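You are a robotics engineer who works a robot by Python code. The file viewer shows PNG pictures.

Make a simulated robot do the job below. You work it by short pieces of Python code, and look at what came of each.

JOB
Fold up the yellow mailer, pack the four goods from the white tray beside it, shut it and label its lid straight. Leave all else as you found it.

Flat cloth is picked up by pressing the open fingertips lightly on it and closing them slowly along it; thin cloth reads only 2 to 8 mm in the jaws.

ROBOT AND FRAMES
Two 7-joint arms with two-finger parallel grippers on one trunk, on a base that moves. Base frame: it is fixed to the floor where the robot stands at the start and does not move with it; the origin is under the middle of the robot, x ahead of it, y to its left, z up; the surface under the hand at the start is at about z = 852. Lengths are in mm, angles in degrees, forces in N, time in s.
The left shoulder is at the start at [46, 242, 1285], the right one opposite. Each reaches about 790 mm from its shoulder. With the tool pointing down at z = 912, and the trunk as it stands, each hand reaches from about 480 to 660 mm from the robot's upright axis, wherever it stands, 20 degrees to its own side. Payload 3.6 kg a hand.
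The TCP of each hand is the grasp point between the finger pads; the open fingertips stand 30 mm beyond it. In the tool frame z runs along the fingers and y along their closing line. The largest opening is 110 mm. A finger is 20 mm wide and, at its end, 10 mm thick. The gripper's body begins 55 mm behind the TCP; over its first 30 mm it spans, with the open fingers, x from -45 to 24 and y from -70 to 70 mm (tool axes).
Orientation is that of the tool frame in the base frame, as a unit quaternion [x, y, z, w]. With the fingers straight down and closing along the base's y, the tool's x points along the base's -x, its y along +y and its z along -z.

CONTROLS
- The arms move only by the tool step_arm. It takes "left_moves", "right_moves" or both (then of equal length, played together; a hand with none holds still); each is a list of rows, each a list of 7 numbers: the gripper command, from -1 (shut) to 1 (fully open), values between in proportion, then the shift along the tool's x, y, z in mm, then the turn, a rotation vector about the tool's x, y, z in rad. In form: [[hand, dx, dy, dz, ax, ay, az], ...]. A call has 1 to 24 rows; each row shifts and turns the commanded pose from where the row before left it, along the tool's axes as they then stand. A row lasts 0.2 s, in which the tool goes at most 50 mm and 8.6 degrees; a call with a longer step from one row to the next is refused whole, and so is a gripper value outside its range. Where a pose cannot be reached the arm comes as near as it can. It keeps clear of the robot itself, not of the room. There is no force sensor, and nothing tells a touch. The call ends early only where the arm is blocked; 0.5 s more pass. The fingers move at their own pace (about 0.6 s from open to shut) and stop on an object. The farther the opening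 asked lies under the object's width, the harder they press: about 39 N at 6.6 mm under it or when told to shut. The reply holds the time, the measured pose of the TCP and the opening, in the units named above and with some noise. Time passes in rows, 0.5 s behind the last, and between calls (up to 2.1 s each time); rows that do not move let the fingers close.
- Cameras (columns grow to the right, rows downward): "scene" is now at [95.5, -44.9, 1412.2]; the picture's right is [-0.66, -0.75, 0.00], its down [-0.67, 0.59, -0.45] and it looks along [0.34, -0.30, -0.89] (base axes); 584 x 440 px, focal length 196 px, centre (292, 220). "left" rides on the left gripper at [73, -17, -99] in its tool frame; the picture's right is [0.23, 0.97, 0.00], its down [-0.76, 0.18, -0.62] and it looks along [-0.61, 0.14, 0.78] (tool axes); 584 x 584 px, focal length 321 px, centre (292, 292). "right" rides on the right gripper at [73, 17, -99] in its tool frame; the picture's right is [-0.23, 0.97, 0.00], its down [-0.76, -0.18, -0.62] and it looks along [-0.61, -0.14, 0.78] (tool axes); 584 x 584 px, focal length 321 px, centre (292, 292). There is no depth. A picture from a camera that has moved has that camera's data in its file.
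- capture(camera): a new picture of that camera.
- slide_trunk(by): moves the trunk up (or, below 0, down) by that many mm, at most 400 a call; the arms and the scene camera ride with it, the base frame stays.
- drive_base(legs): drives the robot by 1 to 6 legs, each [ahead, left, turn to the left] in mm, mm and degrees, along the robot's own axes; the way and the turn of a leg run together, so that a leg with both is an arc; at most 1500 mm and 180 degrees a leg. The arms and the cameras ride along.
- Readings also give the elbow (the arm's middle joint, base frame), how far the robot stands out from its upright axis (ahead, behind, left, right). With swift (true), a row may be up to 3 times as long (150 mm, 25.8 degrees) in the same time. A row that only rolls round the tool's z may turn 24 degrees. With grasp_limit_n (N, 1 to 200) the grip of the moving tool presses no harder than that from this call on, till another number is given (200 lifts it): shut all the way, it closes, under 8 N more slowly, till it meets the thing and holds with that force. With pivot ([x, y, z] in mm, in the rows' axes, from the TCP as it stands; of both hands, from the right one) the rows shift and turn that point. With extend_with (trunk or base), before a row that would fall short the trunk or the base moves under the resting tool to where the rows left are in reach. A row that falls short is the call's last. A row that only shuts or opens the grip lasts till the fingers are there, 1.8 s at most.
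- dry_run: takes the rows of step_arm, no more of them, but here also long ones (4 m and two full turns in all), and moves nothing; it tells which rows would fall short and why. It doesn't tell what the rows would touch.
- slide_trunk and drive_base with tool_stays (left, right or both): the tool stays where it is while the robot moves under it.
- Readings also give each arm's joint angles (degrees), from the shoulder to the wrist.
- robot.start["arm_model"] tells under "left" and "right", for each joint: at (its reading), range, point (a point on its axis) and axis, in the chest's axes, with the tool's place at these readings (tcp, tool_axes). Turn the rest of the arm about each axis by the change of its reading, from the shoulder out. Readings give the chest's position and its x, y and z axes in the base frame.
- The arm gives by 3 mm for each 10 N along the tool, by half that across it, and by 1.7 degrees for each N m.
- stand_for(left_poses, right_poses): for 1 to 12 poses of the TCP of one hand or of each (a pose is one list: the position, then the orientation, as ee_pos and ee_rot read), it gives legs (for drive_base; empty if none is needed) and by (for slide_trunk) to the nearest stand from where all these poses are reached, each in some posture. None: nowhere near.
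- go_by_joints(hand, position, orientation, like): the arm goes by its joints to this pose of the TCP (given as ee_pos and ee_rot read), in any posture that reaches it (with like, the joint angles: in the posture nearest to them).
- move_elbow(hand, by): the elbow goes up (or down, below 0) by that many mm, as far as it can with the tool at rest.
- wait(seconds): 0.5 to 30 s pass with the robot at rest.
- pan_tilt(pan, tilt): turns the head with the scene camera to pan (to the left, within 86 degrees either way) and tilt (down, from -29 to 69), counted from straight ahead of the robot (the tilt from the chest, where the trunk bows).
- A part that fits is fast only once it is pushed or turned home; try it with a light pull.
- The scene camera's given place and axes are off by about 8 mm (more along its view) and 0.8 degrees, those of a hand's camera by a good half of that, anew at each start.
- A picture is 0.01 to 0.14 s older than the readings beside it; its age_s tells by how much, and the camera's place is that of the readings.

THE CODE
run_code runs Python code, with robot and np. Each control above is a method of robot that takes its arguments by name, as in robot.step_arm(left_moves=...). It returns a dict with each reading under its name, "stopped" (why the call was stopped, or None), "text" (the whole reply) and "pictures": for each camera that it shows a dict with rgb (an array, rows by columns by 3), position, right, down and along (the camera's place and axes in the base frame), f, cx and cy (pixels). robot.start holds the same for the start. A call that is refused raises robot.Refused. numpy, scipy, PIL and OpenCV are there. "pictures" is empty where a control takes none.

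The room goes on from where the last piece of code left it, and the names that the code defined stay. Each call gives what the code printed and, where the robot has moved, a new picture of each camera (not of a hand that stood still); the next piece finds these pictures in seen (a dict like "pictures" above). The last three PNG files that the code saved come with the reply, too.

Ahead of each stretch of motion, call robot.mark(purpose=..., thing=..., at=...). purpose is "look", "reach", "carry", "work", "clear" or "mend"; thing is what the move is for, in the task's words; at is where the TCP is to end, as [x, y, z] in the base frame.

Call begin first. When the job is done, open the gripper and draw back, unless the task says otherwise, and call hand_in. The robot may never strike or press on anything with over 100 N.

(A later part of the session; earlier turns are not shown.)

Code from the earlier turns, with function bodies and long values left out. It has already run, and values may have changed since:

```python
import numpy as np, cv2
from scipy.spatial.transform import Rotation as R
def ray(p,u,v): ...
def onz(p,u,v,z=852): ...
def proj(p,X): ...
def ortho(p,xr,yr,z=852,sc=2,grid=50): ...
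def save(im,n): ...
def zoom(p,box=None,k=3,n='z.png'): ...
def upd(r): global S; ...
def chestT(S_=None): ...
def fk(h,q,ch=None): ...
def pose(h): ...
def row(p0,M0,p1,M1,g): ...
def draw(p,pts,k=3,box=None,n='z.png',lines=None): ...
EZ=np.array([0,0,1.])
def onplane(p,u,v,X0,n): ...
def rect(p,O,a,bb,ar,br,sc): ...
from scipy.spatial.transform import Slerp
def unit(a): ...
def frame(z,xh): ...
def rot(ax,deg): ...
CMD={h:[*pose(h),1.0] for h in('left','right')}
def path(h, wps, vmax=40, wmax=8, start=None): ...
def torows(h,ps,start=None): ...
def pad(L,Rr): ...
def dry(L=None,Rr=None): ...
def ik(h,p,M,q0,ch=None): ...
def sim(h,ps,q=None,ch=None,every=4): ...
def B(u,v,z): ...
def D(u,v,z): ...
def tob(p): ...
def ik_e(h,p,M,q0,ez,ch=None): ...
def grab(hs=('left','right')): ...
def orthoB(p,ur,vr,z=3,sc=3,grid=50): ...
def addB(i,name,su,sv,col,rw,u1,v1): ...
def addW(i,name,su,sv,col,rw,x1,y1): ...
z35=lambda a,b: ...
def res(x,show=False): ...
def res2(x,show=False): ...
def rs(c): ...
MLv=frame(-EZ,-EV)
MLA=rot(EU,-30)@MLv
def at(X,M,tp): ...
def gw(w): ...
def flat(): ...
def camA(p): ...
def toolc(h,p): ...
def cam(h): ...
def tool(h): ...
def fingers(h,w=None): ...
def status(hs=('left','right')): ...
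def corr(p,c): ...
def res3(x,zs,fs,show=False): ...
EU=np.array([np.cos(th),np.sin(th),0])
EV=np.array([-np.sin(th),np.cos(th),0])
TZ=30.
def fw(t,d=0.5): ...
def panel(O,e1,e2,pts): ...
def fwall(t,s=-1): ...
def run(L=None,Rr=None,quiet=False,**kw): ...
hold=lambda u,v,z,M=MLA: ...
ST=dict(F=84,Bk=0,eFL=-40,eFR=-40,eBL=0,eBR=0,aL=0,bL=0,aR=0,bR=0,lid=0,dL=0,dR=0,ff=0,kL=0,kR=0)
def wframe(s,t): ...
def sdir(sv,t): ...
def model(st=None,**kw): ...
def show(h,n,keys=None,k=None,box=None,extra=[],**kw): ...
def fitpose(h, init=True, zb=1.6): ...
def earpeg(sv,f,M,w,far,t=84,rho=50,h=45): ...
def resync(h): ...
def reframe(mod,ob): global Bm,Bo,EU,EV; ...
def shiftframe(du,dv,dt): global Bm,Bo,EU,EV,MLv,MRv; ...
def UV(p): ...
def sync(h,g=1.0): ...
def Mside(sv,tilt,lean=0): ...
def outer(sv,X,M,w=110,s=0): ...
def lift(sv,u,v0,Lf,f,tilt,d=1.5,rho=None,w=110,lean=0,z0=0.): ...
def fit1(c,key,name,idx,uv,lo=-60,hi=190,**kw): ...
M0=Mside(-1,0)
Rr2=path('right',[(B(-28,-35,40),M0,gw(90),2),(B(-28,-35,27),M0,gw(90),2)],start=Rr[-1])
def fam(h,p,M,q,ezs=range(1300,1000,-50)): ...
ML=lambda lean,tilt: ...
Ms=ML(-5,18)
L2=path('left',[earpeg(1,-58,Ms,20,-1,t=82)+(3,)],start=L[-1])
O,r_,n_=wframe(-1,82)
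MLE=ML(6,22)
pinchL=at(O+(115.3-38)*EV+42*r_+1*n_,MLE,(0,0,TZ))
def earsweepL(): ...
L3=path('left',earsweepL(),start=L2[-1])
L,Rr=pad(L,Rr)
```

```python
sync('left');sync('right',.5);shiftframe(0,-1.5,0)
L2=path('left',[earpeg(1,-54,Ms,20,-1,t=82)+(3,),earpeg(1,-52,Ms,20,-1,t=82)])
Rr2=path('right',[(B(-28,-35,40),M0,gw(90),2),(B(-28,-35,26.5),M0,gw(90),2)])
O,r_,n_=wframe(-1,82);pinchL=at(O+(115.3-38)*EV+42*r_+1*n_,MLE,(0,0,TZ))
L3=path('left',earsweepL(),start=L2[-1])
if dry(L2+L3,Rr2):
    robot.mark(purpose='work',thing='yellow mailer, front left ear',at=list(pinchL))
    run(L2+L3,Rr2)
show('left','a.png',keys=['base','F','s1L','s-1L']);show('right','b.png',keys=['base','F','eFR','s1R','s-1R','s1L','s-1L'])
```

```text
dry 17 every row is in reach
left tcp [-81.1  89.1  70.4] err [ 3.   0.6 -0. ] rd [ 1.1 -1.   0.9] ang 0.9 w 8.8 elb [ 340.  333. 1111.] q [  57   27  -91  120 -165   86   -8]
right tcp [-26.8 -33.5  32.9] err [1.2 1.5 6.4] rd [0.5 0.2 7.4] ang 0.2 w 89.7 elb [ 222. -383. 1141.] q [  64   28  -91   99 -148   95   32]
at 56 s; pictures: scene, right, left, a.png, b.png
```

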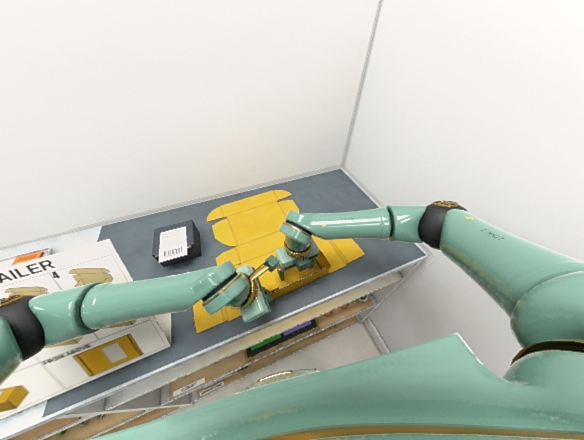

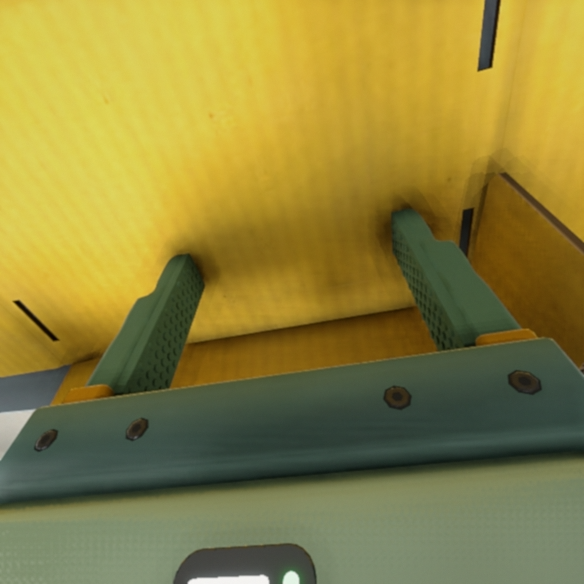

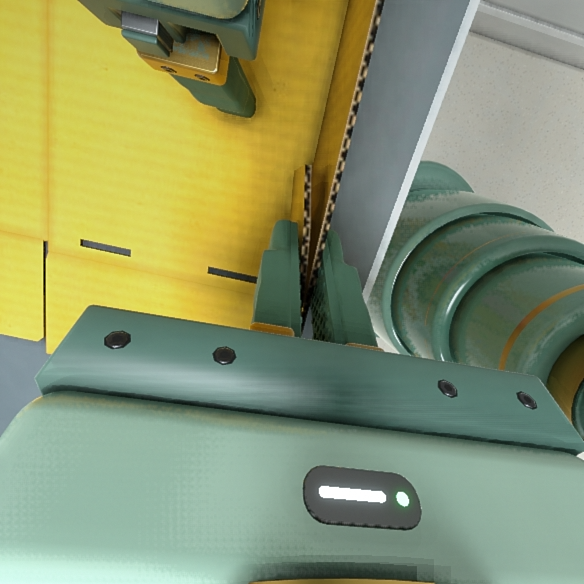

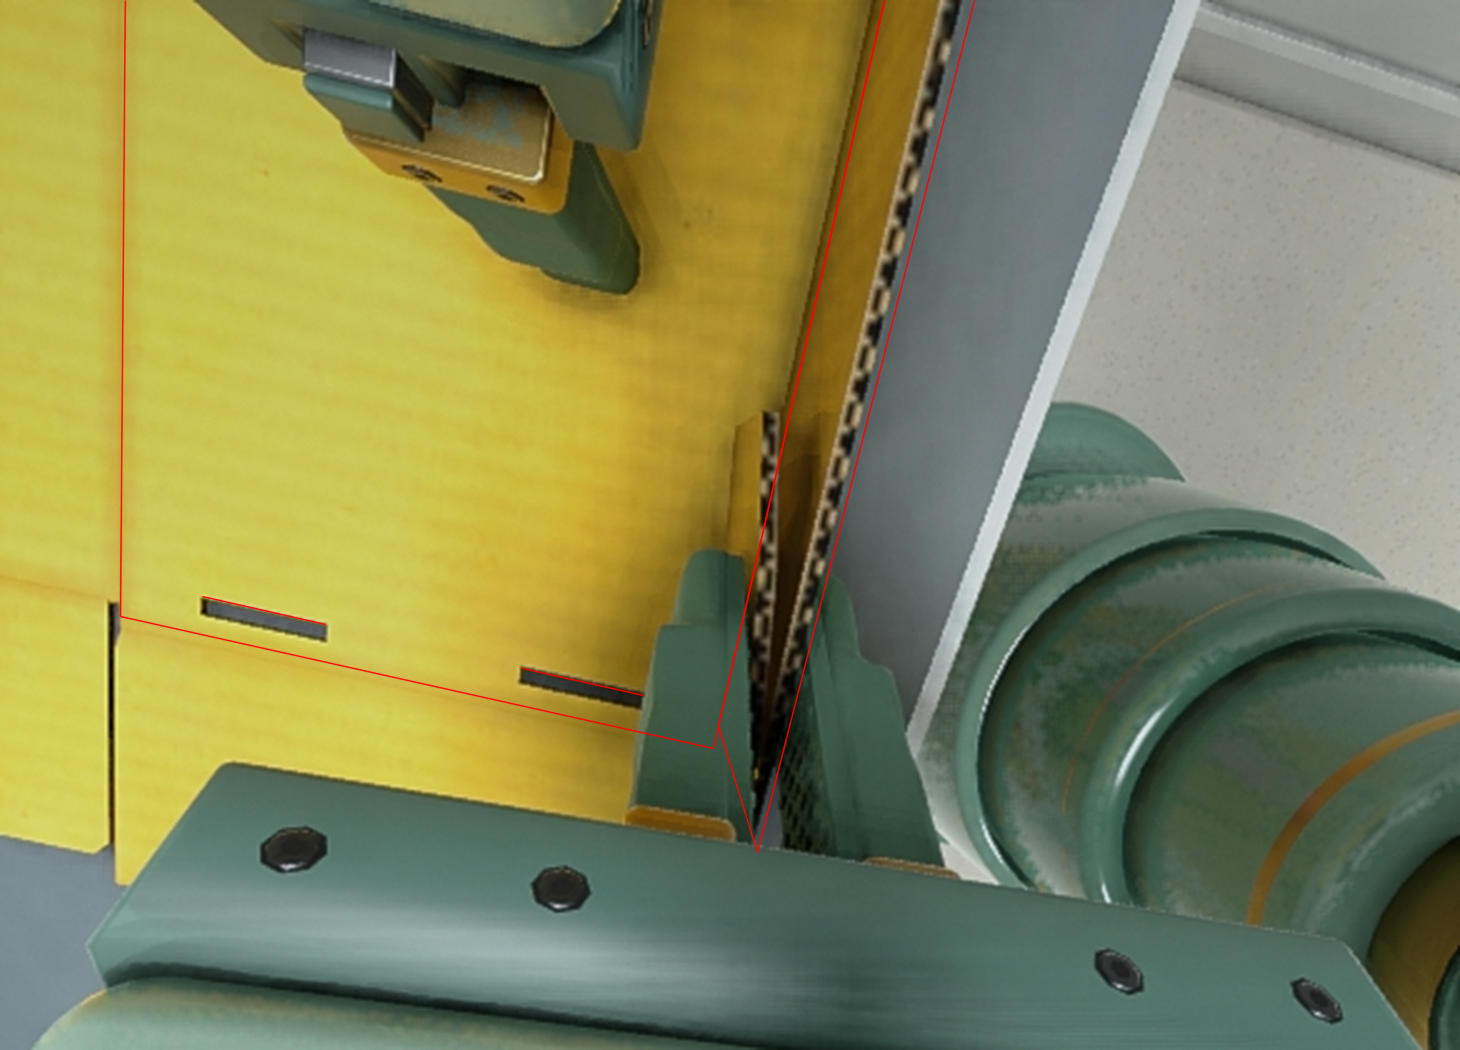

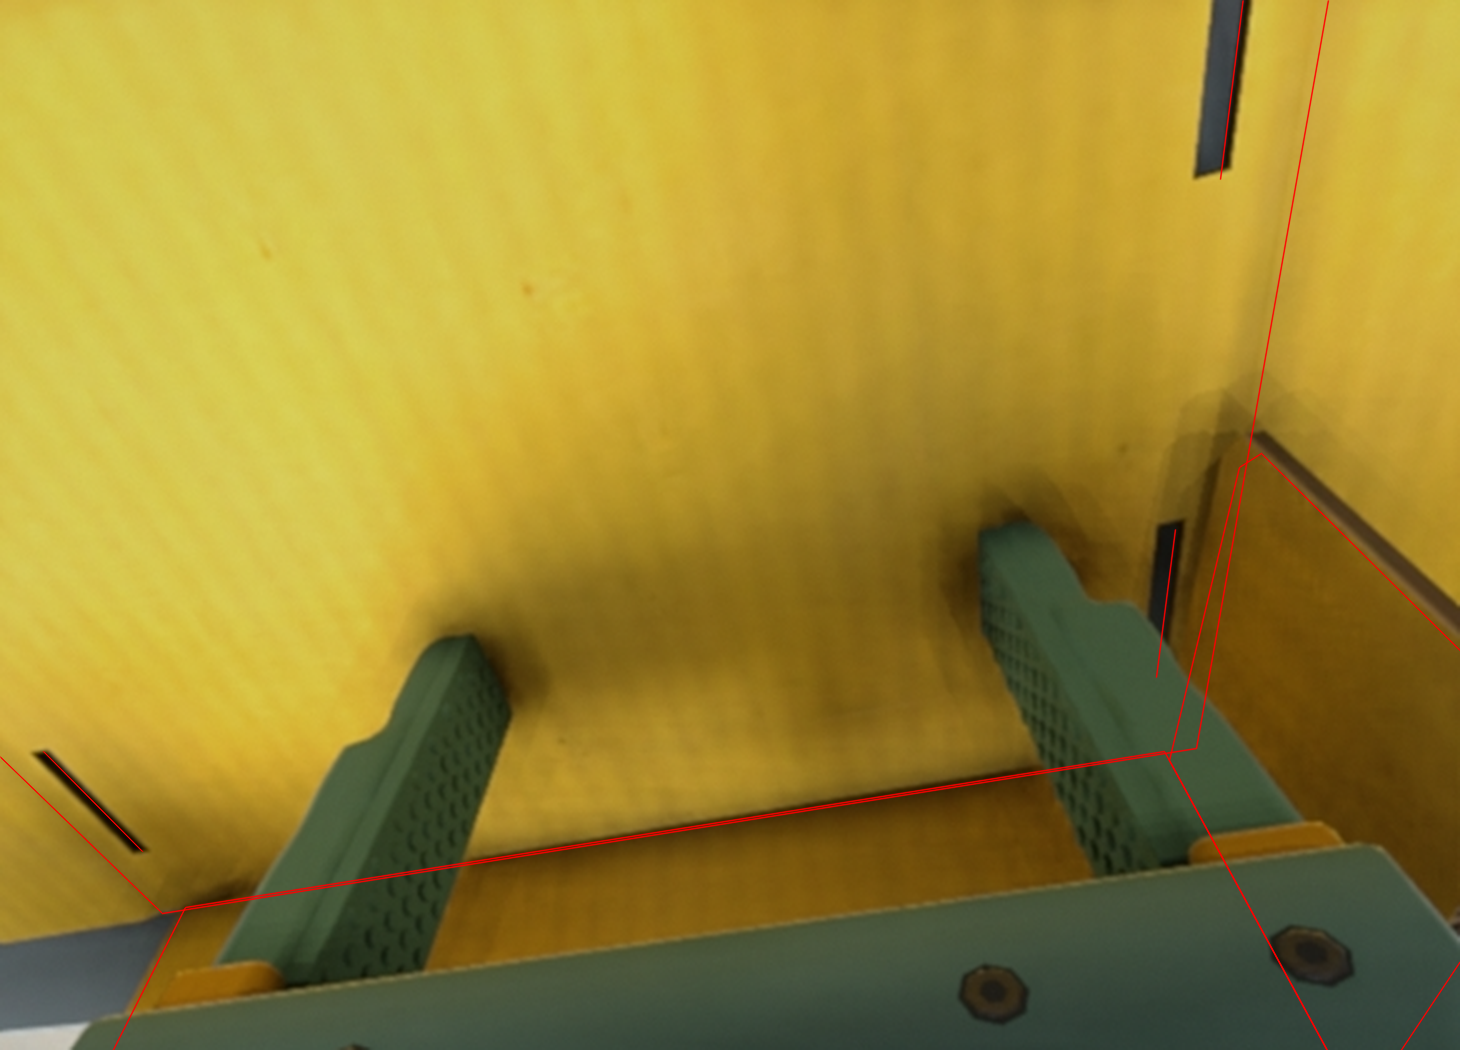

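```python
shiftframe(0.8,1.2,0)
def Mside(sv,tilt,lean=0,near=None):
    near=(sv>0) if near is None else near
    return rot(EU,-sv*tilt)@rot(EV,-lean)@frame(-EZ,-EU if near else EU)
def outer(sv,X,M,w=110,s=0): return at(X,M,(0,np.sign(M[:,1]@(sv*EV+0*EZ))*w/2,TZ-s))
def mid(Ma,Mb,t): return Slerp([0,1],R.from_matrix([Ma,Mb]))(t).as_matrix()
M3L=Mside(1,3)
La=path('left',[(None,None,1,2),(CMD['left'][0]+D(0,14,50),None,1,2)])
tgt=outer(1,B(107,193,8),M3L)
Lb=path('left',[(B(30,135,122),mid(La[-1][1],M3L,.55),1),(outer(1,B(107,194,25),M3L),M3L,1),(tgt,M3L,1,1)],start=La[-1])
q=sim('left',La+Lb);st=Lb[-1]
for w in[(B(107,45,60),Mside(1,15),1),(B(107,115,72),Mside(1,0),1),(B(20,115,30),Mside(1,0,8),1),(B(0,222-130,32),Mside(1,3),1),(B(0,170-130,85),Mside(1,60),1),(B(0,116-130,55),Mside(1,0),1)]:
    ps=path('left',[w],start=st);q=sim('left',ps,q,every=99);st=ps[-1]
if dry(La+Lb):
    robot.mark(purpose='clear',thing='yellow mailer, front left ear',at=list(La[-1][0]));run(La,quiet=True)
    show('left','a.png',keys=['base','F','eFL'],eFL=90)
    robot.mark(purpose='reach',thing='yellow mailer, back left ear',at=list(tgt));run(Lb)
save(orthoB(cam('left'),(-20,200),(20,260),z=2.3,sc=5,grid=10),'c.png')
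```

```text
left 3 [  62.   31.  -88.  128. -160.   91.   -9.] e 0.0 elbow [ 362.  333. 1137.] wrist [ 295.   52. 1148.]
left 7 [  72.   34.  -91.  116. -138.   82.  -46.] e 0.0 elbow [ 380.  345. 1184.] wrist [ 377.   56. 1155.]
left 11 [  80.   31.  -97.  101. -125.   80.  -86.] e 0.0 elbow [ 394.  329. 1214.] wrist [ 446.   51. 1150.]
left 15 [  81.   23. -104.   83. -120.   78. -120.] e 0.0 elbow [ 401.  287. 1214.] wrist [ 495.   34. 1110.]
left 17 [  79.   20. -106.   76. -119.   75. -129.] e 0.0 elbow [ 399.  270. 1201.] wrist [ 505.   29. 1083.]
left 2 [  76.   12.  -98.   68. -116.   69. -129.] e 0.0 elbow [ 393.  224. 1187.] wrist [ 505.  -27. 1096.]
left 1 [  83.   15. -107.   74. -118.   81. -129.] e 0.0 elbow [ 404.  243. 1221.] wrist [ 505.   -6. 1114.]
left 2 [  80.   17. -113.   95. -138.   78. -101.] e 0.0 elbow [ 399.  253. 1200.] wrist [ 392.   -6. 1070.]
left 1 [  78.   15. -109.   92. -130.   77. -106.] e 0.0 elbow [ 396.  246. 1190.] wrist [ 398.  -19. 1074.]
left 7 [  57.   34.  -90.  100. -110.   19. -117.] e 0.0 elbow [ 344.  354. 1119.] wrist [ 398.   84. 1032.]
left 7 [  80.   -6. -108.   69. -122.   83. -113.] e 0.0 elbow [ 374.  134. 1201.] wrist [ 398. -135. 1097.]
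dry 18 every row is in reach
left tcp [106.6 136.9  40.6] err [-0.4 -2.8 -0.3] rd [ 0.4 -3.7  0.1] ang 0.5 w 110.1 elb [ 389.  277. 1204.] q [  80   19 -106   75 -119   76 -129]
at 62 s; pictures: scene, left, a.png, c.png
```

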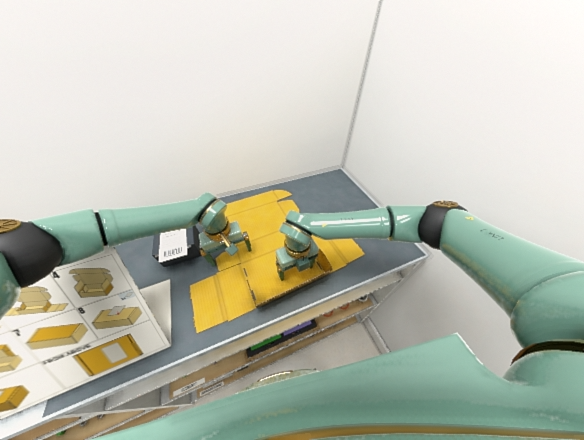

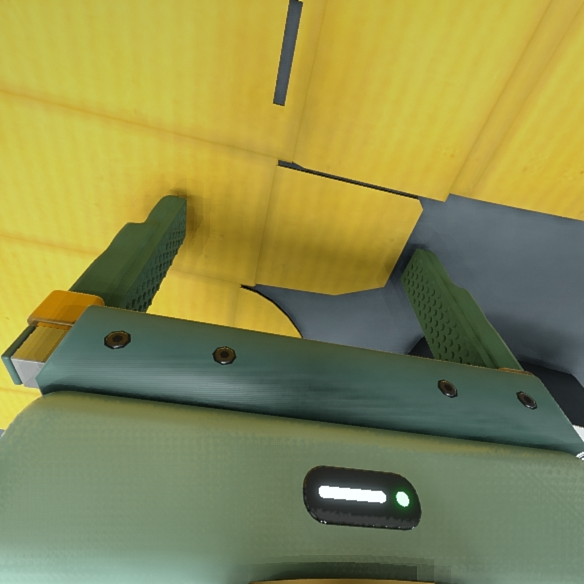

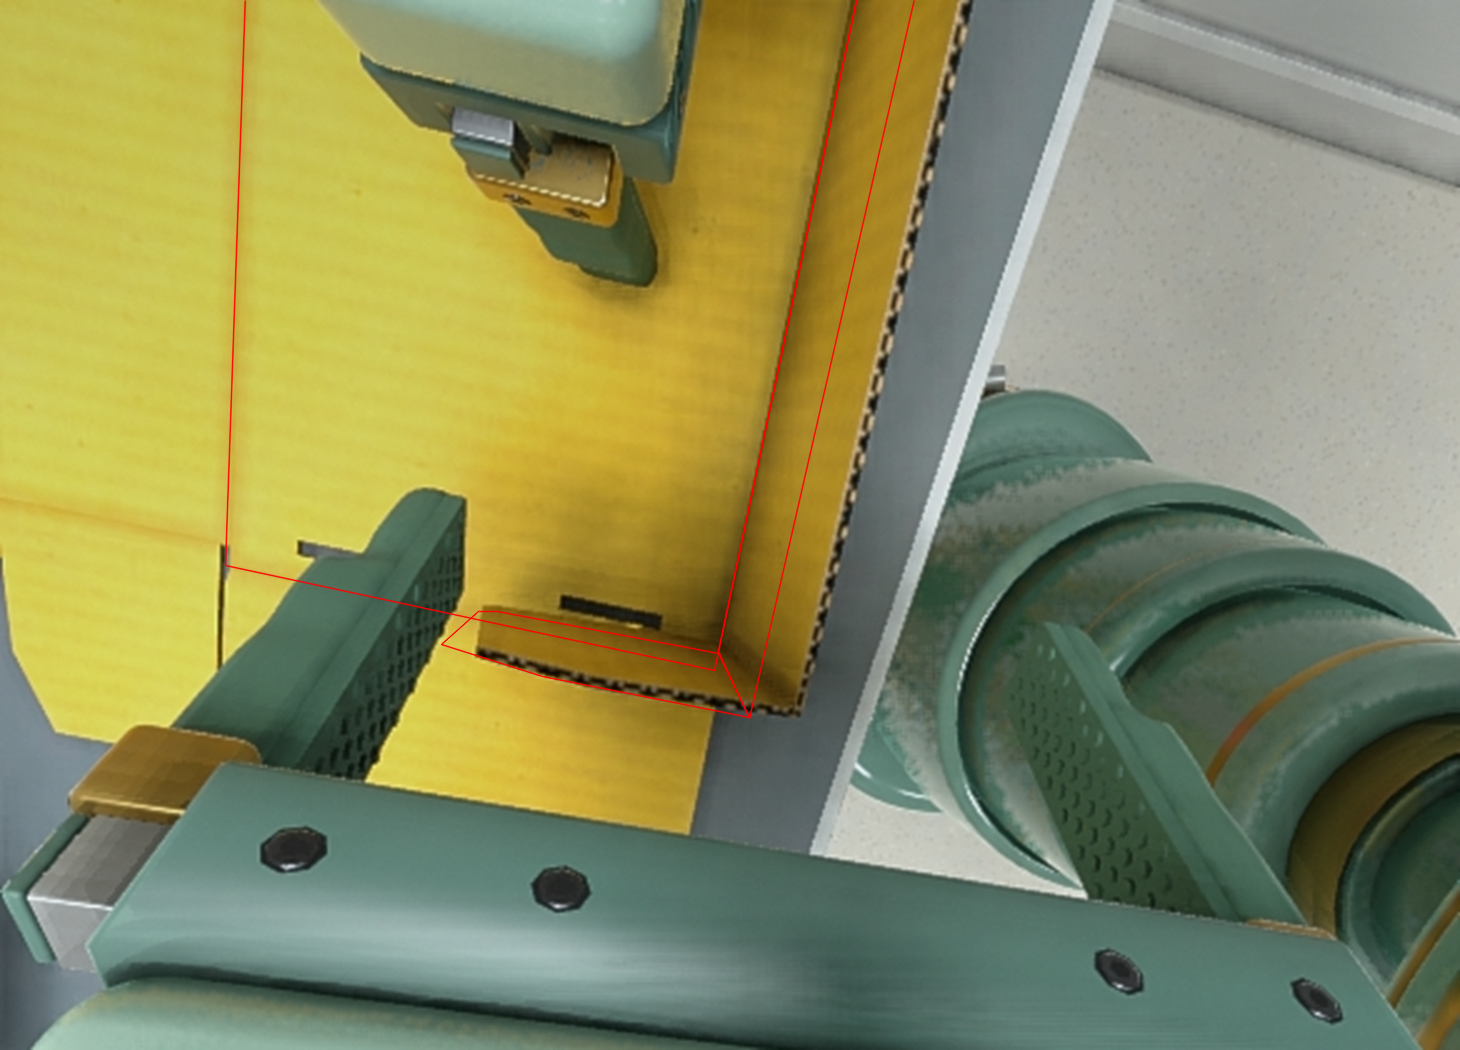

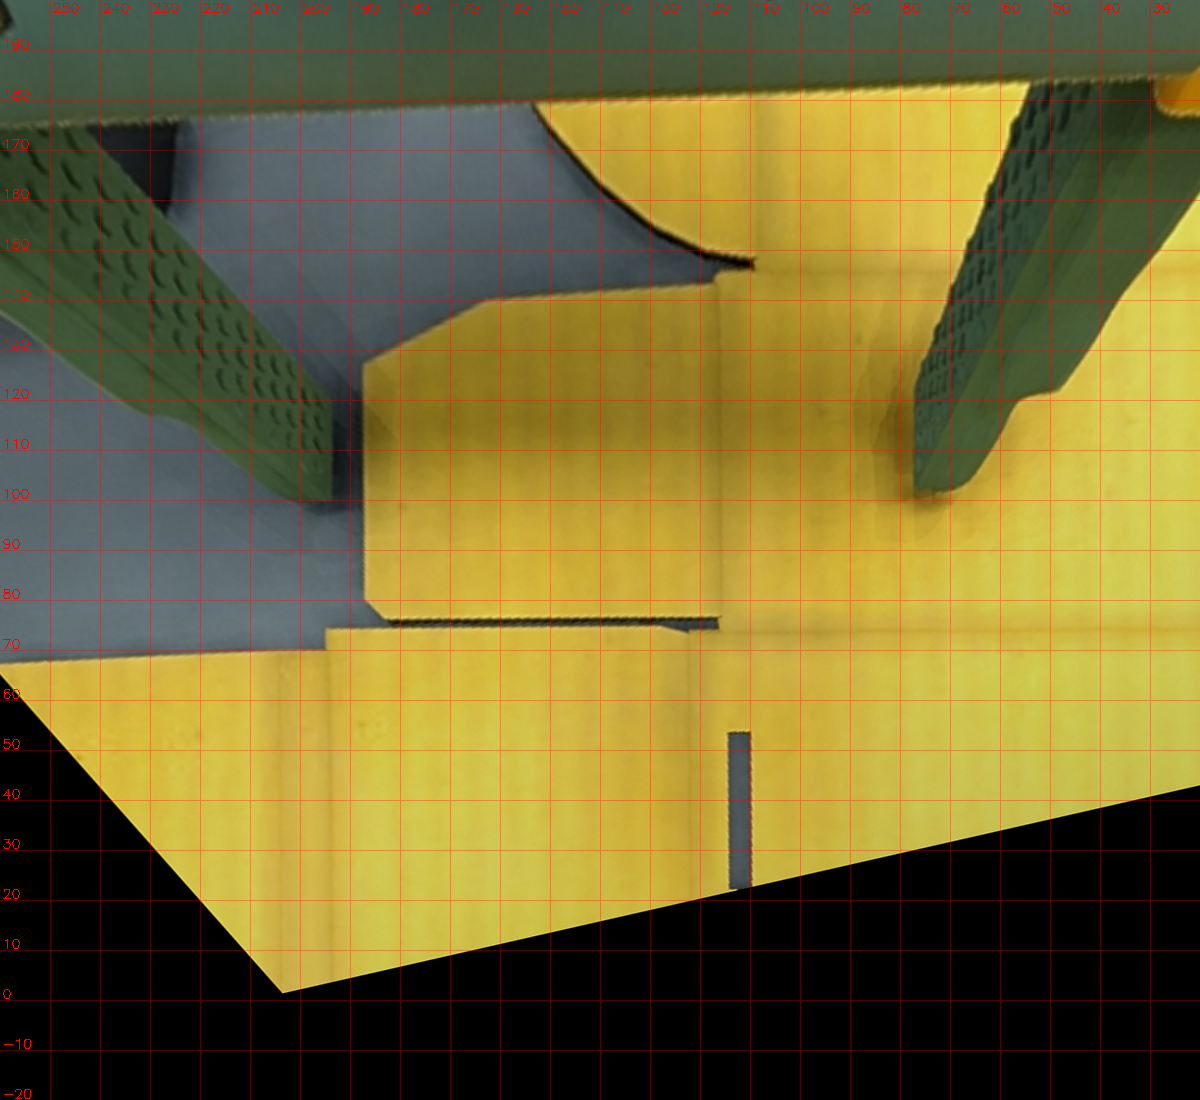

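```python
sync('left');ST.update(F=76,eFL=90)
robot.mark(purpose='work',thing='yellow mailer, back left ear',at=list(lift(1,105,115.5,71.7,90,15)[0]))
run(path('left',[(outer(1,B(105,191.5,-1.5),M3L),M3L,1,2),(outer(1,B(105,182.7,-1.5),M3L),M3L,1,2)]))
e=tob(tool('left')[0])-tob(CMD['left'][0])
if e[1]>1.5:
    run(path('left',[lift(1,105,115.5,71.7,f,3,d=d) for f,d in((2,4.5),(6,4.5),(12,4.3),(20,4),(29,3.8))]))
show('left','a.png',keys=['B','eBL'],eBL=29)
```

```text
left tcp [106.8 134.2  32.4] err [1.8 4.9 1. ] rd [0.8 3.3 2.1] ang 0.7 w 110.1 elb [ 389.  271. 1198.] q [  79   18 -106   74 -119   75 -129]
left tcp [106.8 124.4  66.3] err [1.8 2.3 0.4] rd [1.  0.3 1.3] ang 0.2 w 110.1 elb [ 397.  272. 1218.] q [  82   18 -106   77 -118   78 -128]
at 65 s; pictures: scene, left, a.png
```

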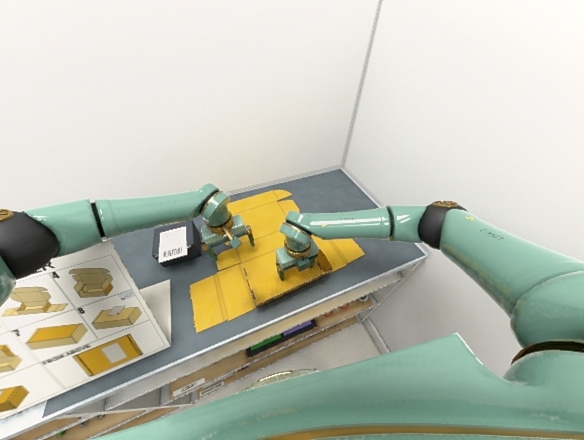

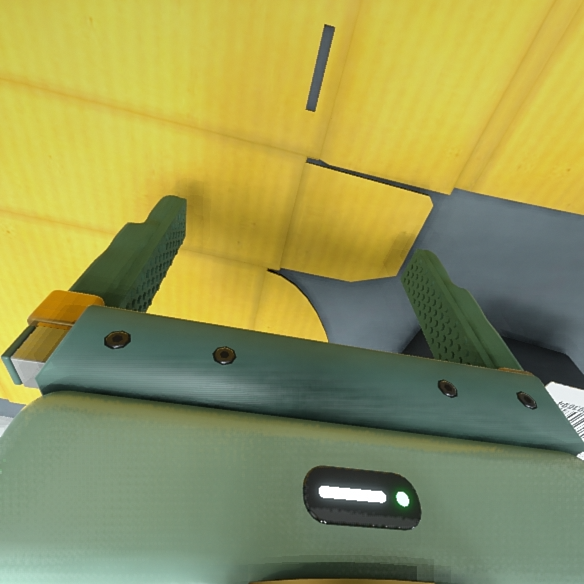

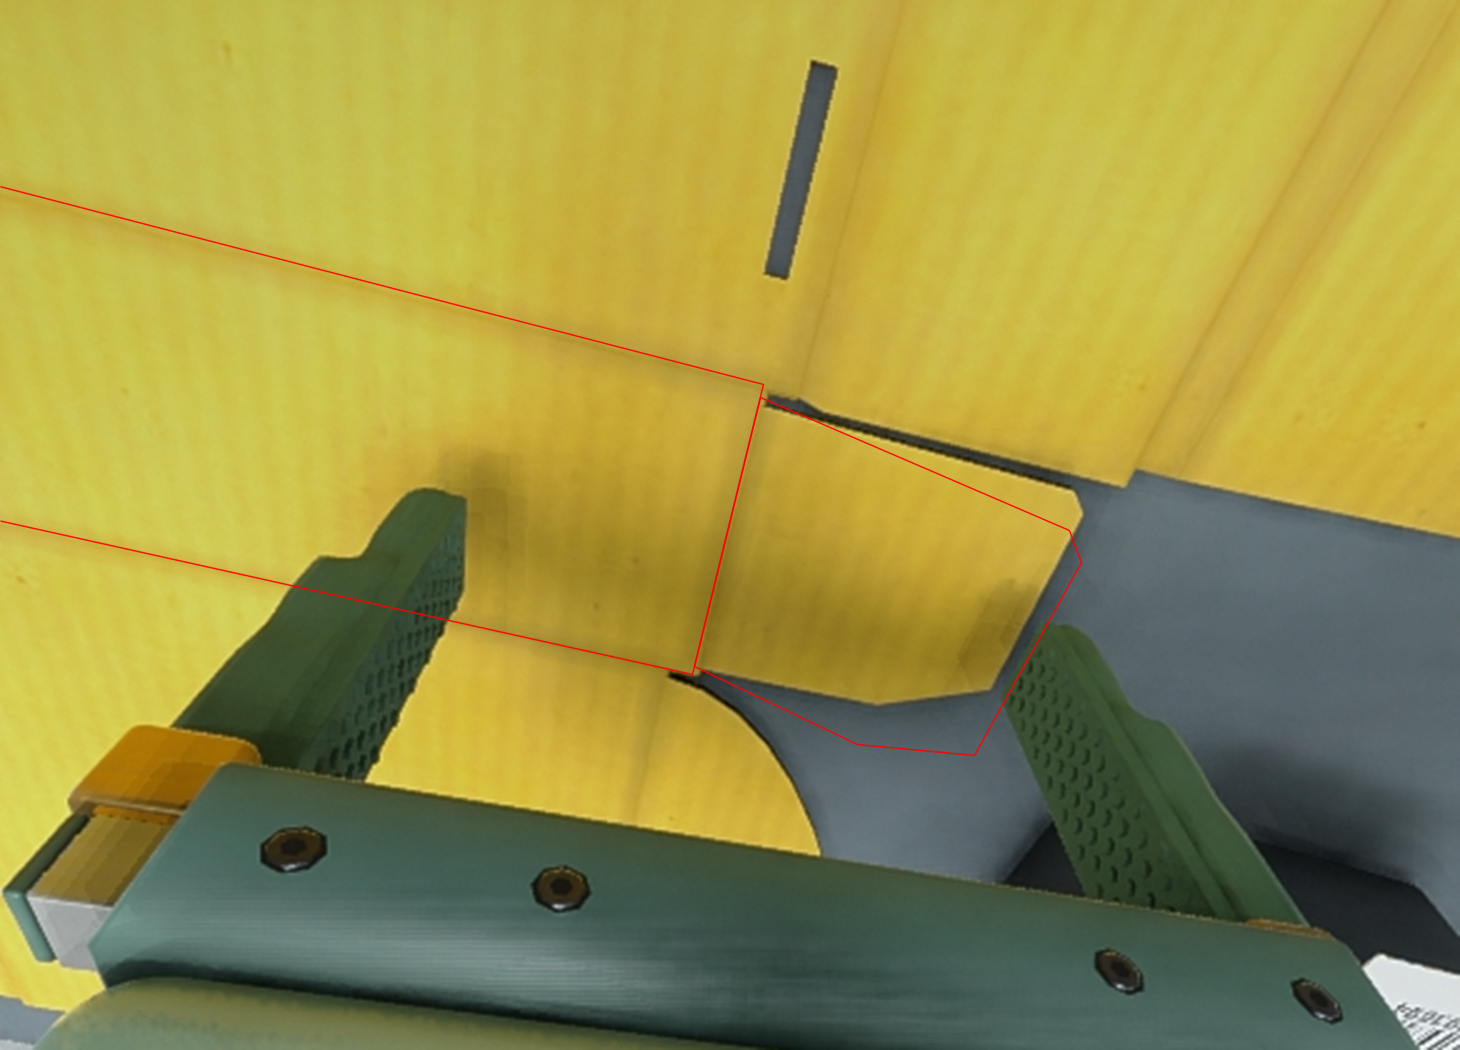

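```python
cl=cam('left');f=fit1(cl,'eBL','eBL',[1,2,3,4],np.array([(1075,490),(1083,513),(992,689),(878,705)])/2.5)
save(orthoB(cl,(-20,200),(20,260),z=2.3,sc=5,grid=10),'c.png');status()
```

```text
eBL 6.3 rms px 1.9
left tcp [106.8 124.4  66.3] err [1.8 2.3 0.4] rd [1.  0.3 1.3] ang 0.2 w 110.1 elb [ 397.  272. 1218.] q [  82   18 -106   77 -118   78 -128]
right tcp [-27.5 -34.9  32.9] err [1.3 1.3 6.4] rd [0.6 0.  7.4] ang 0.3 w 89.8 elb [ 219. -384. 1142.] q [  64   28  -91   99 -148   95   32]
at 65 s; pictures: c.png
```

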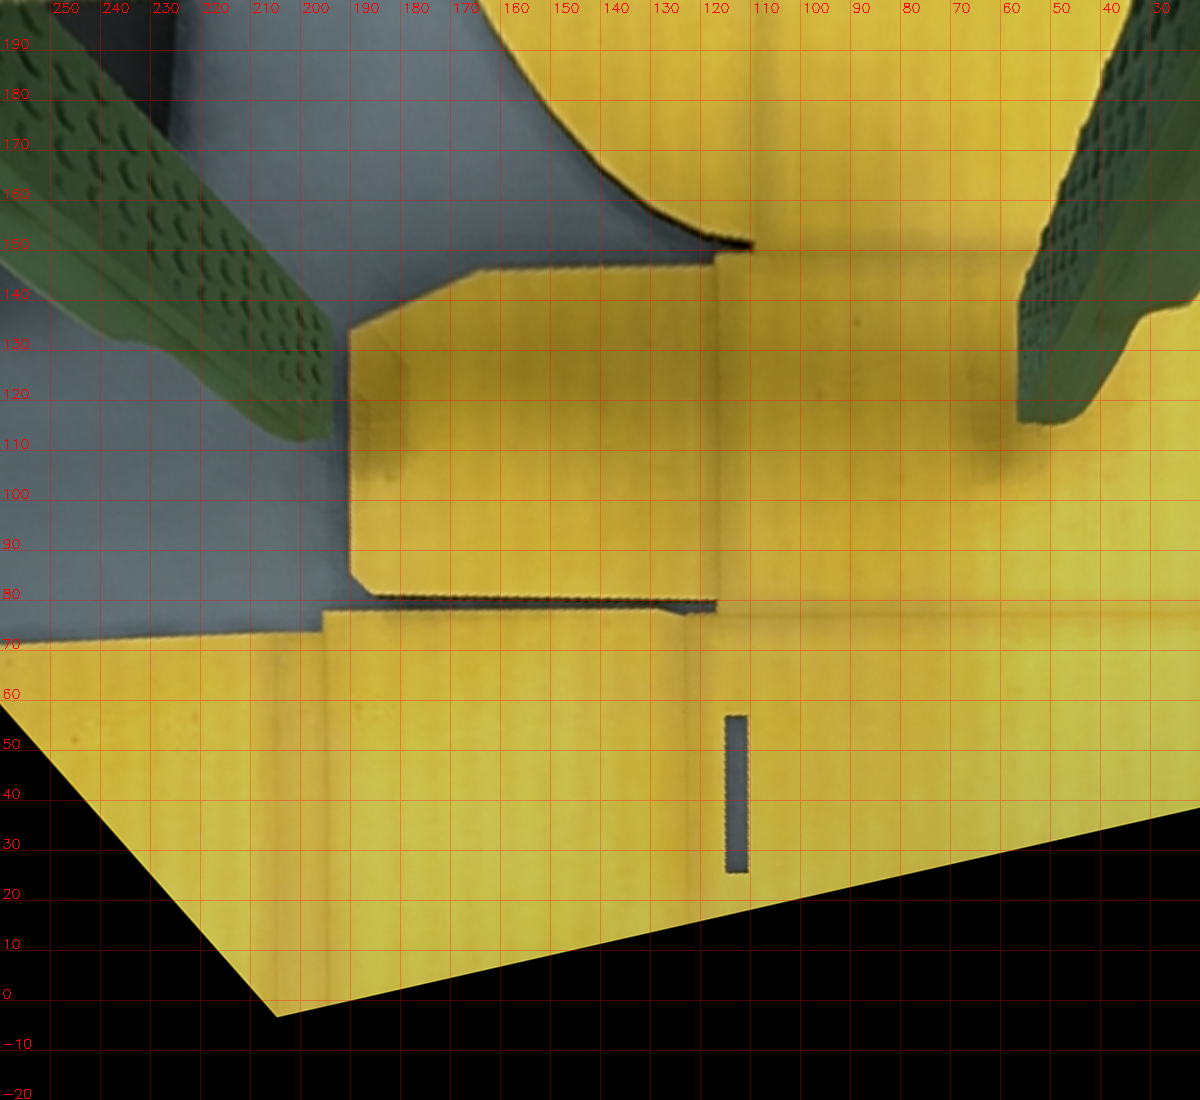

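```python
sync('left',.4)
def lift2(sv,u,v0,Lf,f,tilt,d,s,lean=0):
    M=Mside(sv,tilt,lean)
    return (outer(sv,B(u,sv*v0,1.2)+(Lf-d)*sdir(sv,f)+1.2*sdir(sv,f-90),M,110,s),M,1)
M10=Mside(1,10)
robot.mark(purpose='mend',thing='yellow mailer, back left ear',at=list(lift(1,105,115.5,71.7,90,15)[0]))
wp=[(outer(1,B(105,194,12),M10),M10,1,2),(outer(1,B(105,192,1.5),M10),M10,1,1),(outer(1,B(105,184,1.5),M10),M10,1,2)]
wp+=[lift2(1,105,115.8,71.7,f,t,d,s) for f,t,d,s in((10,11,3.5,6),(17,13,3.5,6),(25,16,3.5,7),(35,20,3.5,8))]
run(path('left',wp))
show('left','a.png',keys=['B','eBL'],eBL=35)
```

```text
left tcp [105.1 128.7  78.1] err [ 0.1  0.5 -0.7] rd [ 0.  -0.2  1.2] ang 0.1 w 110.1 elb [ 380.  339. 1199.] q [  77   30  -97   86 -114   64 -129]
at 67 s; pictures: scene, left, a.png
```

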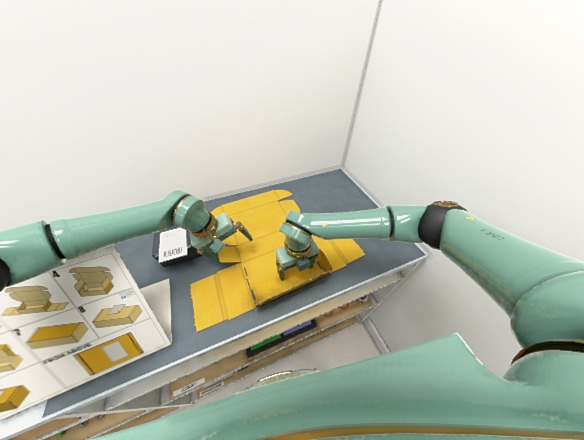

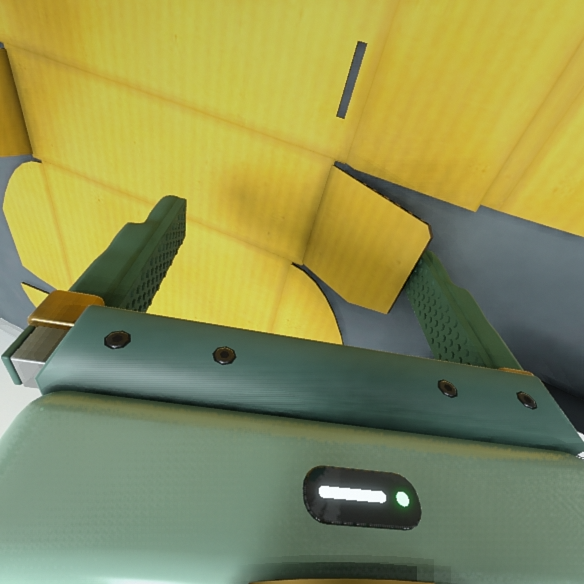

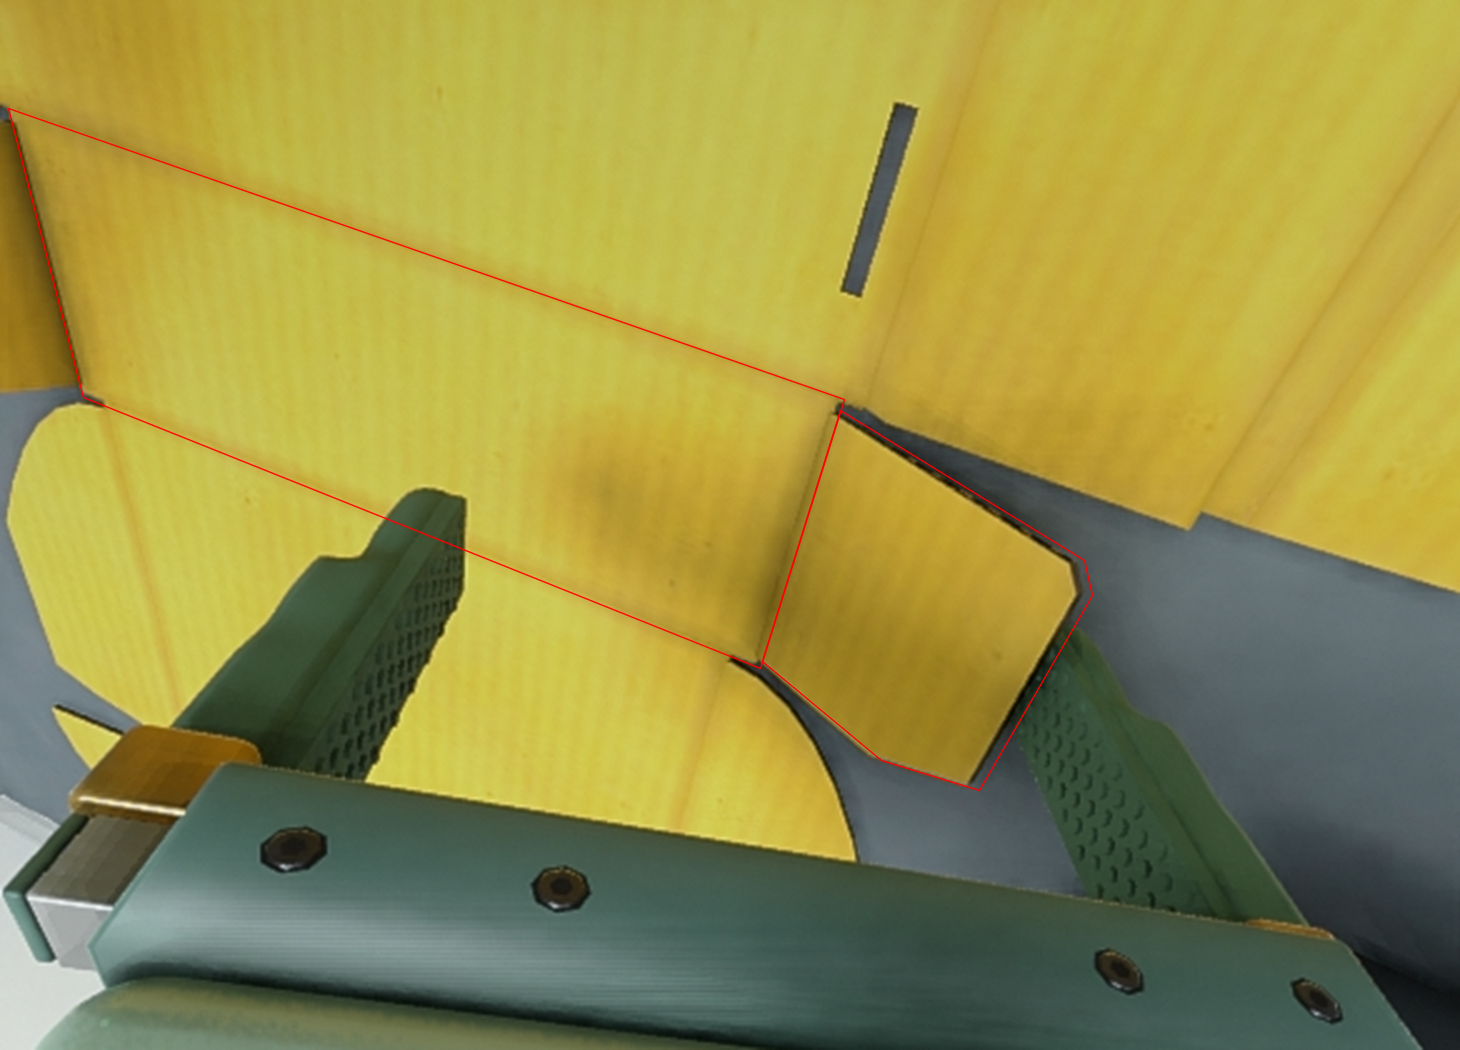

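```python
robot.mark(purpose='work',thing='yellow mailer, back left ear',at=list(lift(1,106,114.8,71.8,169,15,rho=45)[0]))
wp=[lift(1,106,114.8,71.8,f,t,rho=rho) for f,t,rho in((48,21,60),(62,22,57),(78,22,53),(96,22,50),(116,20,47),(136,18,45),(154,16,45),(169,15,45))]
wp+=[wp[-1]+(3,)]
wp+=[lift(1,107,114.8,71.8,f,t,rho=rho,w=w) for f,t,rho,w in((150,12,47,80),(128,8,47,55),(108,4,46,30))]
M0L=Mside(1,0)
wp+=[(B(107.4,115,72),M0L,gw(20),2)]
L=path('left',wp)
if dry(L):
    run(L)
    run(path('left',[(None,None,-1)]),grasp_limit_n=7)
show('left','a.png',keys=['B','eBL','eBR','base'],eBL=90)
```

```text
dry 16 every row is in reach
left tcp [106.1 115.8  73.2] err [-1.3  0.8  1.2] rd [-0.6  0.8  1.9] ang 0.3 w 20.4 elb [ 395.  259. 1226.] q [  84   15 -108   75 -117   80 -129]
left tcp [107.2 115.8  72.4] err [-0.2  0.8  0.4] rd [-0.4 -0.5  0.8] ang 0.4 w 2.7 elb [ 397.  256. 1226.] q [  84   15 -108   75 -117   80 -128]
at 72 s; pictures: scene, left, a.png
```

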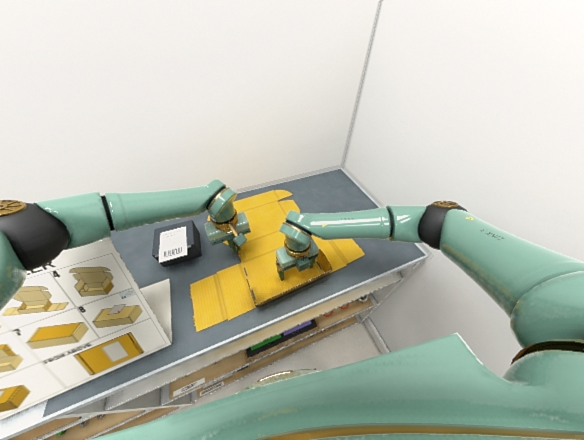

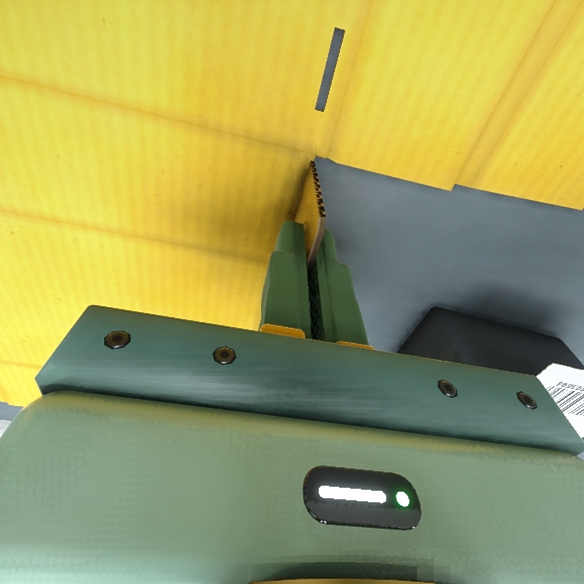

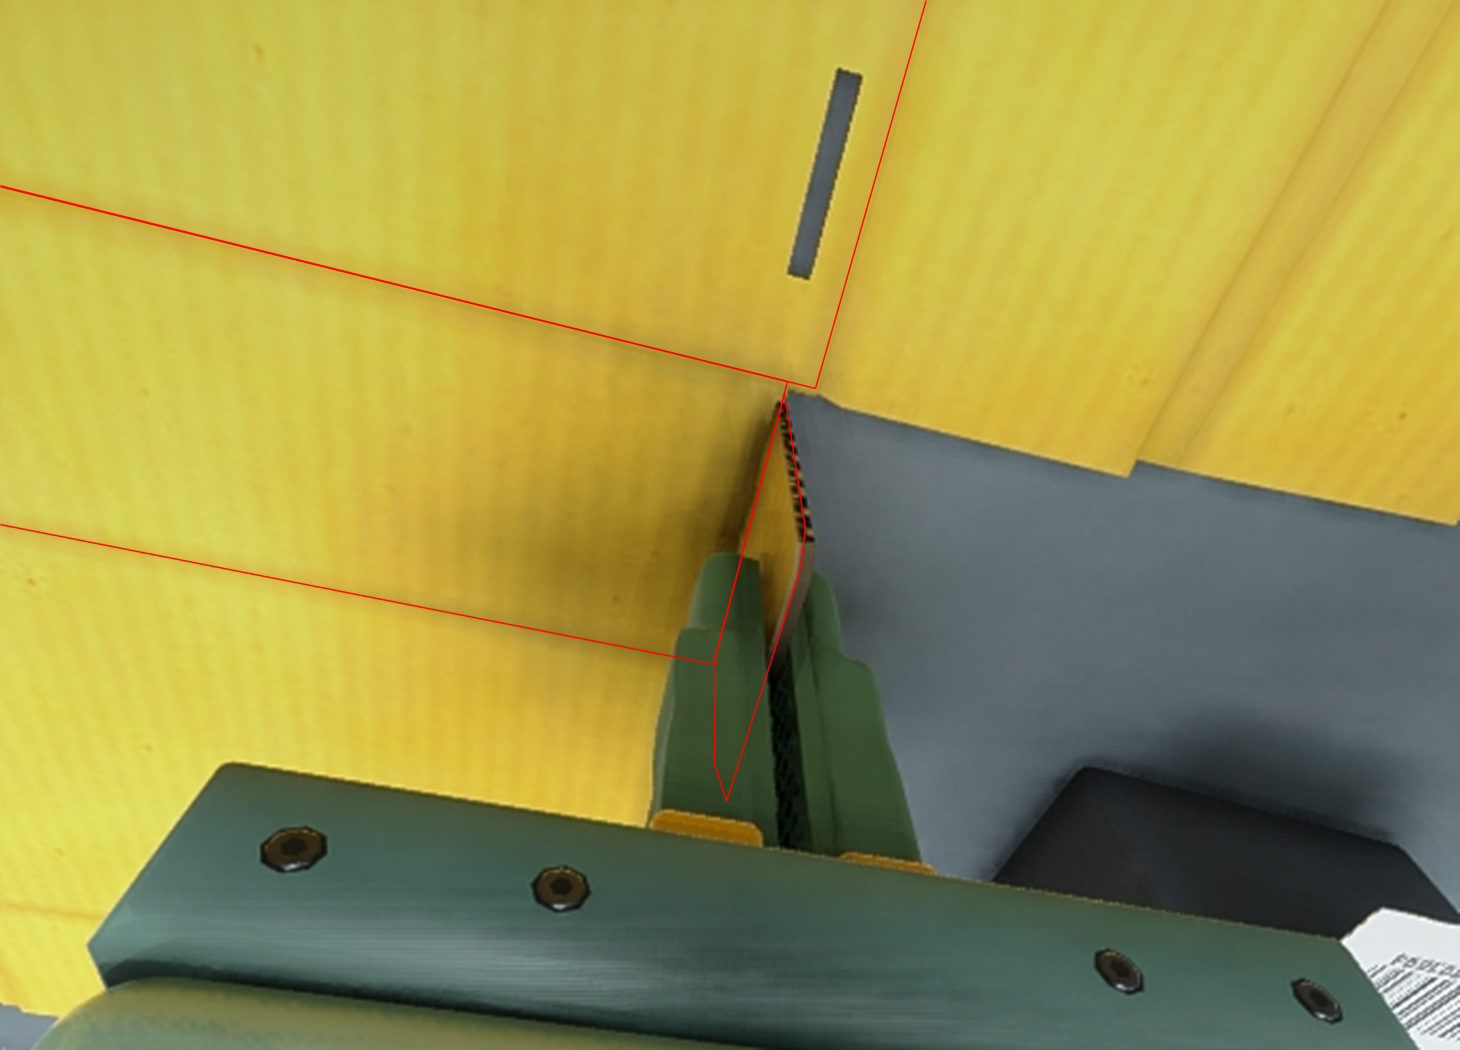

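```python
def raise_(t,lean):
    O,r_,n_=wframe(1,t);M=Mside(1,0,lean);return (at(O+115*EV+31*r_+56*n_,M,(0,0,15)),M,-1)
robot.mark(purpose='work',thing='yellow mailer, back wall',at=list(raise_(90,8)[0]))
run(path('left',[raise_(t,t/90*8) for t in(4,10,18,27,36,45)]));status(['right'])
show('scene','a.png',Bk=45,eBL=90,box=(170,130,420,330));show('left','b.png',keys=['B','eBL','eBR','base'],eBL=90,Bk=45)
```

```text
left tcp [ 60.9 116.4  79.8] err [3.2 1.4 2.3] rd [2.7 3.1 3.4] ang 0.8 w 3.1 elb [ 398.  272. 1233.] q [  86   18 -110   91 -126   80 -112]
right tcp [-29.4 -36.5  33.3] err [-0.6 -0.3  6.8] rd [-1.3  2.2  6.9] ang 0.6 w 89.7 elb [ 221. -380. 1140.] q [  64   28  -91   99 -148   95   32]
at 73 s; pictures: scene, left, a.png, b.png
```

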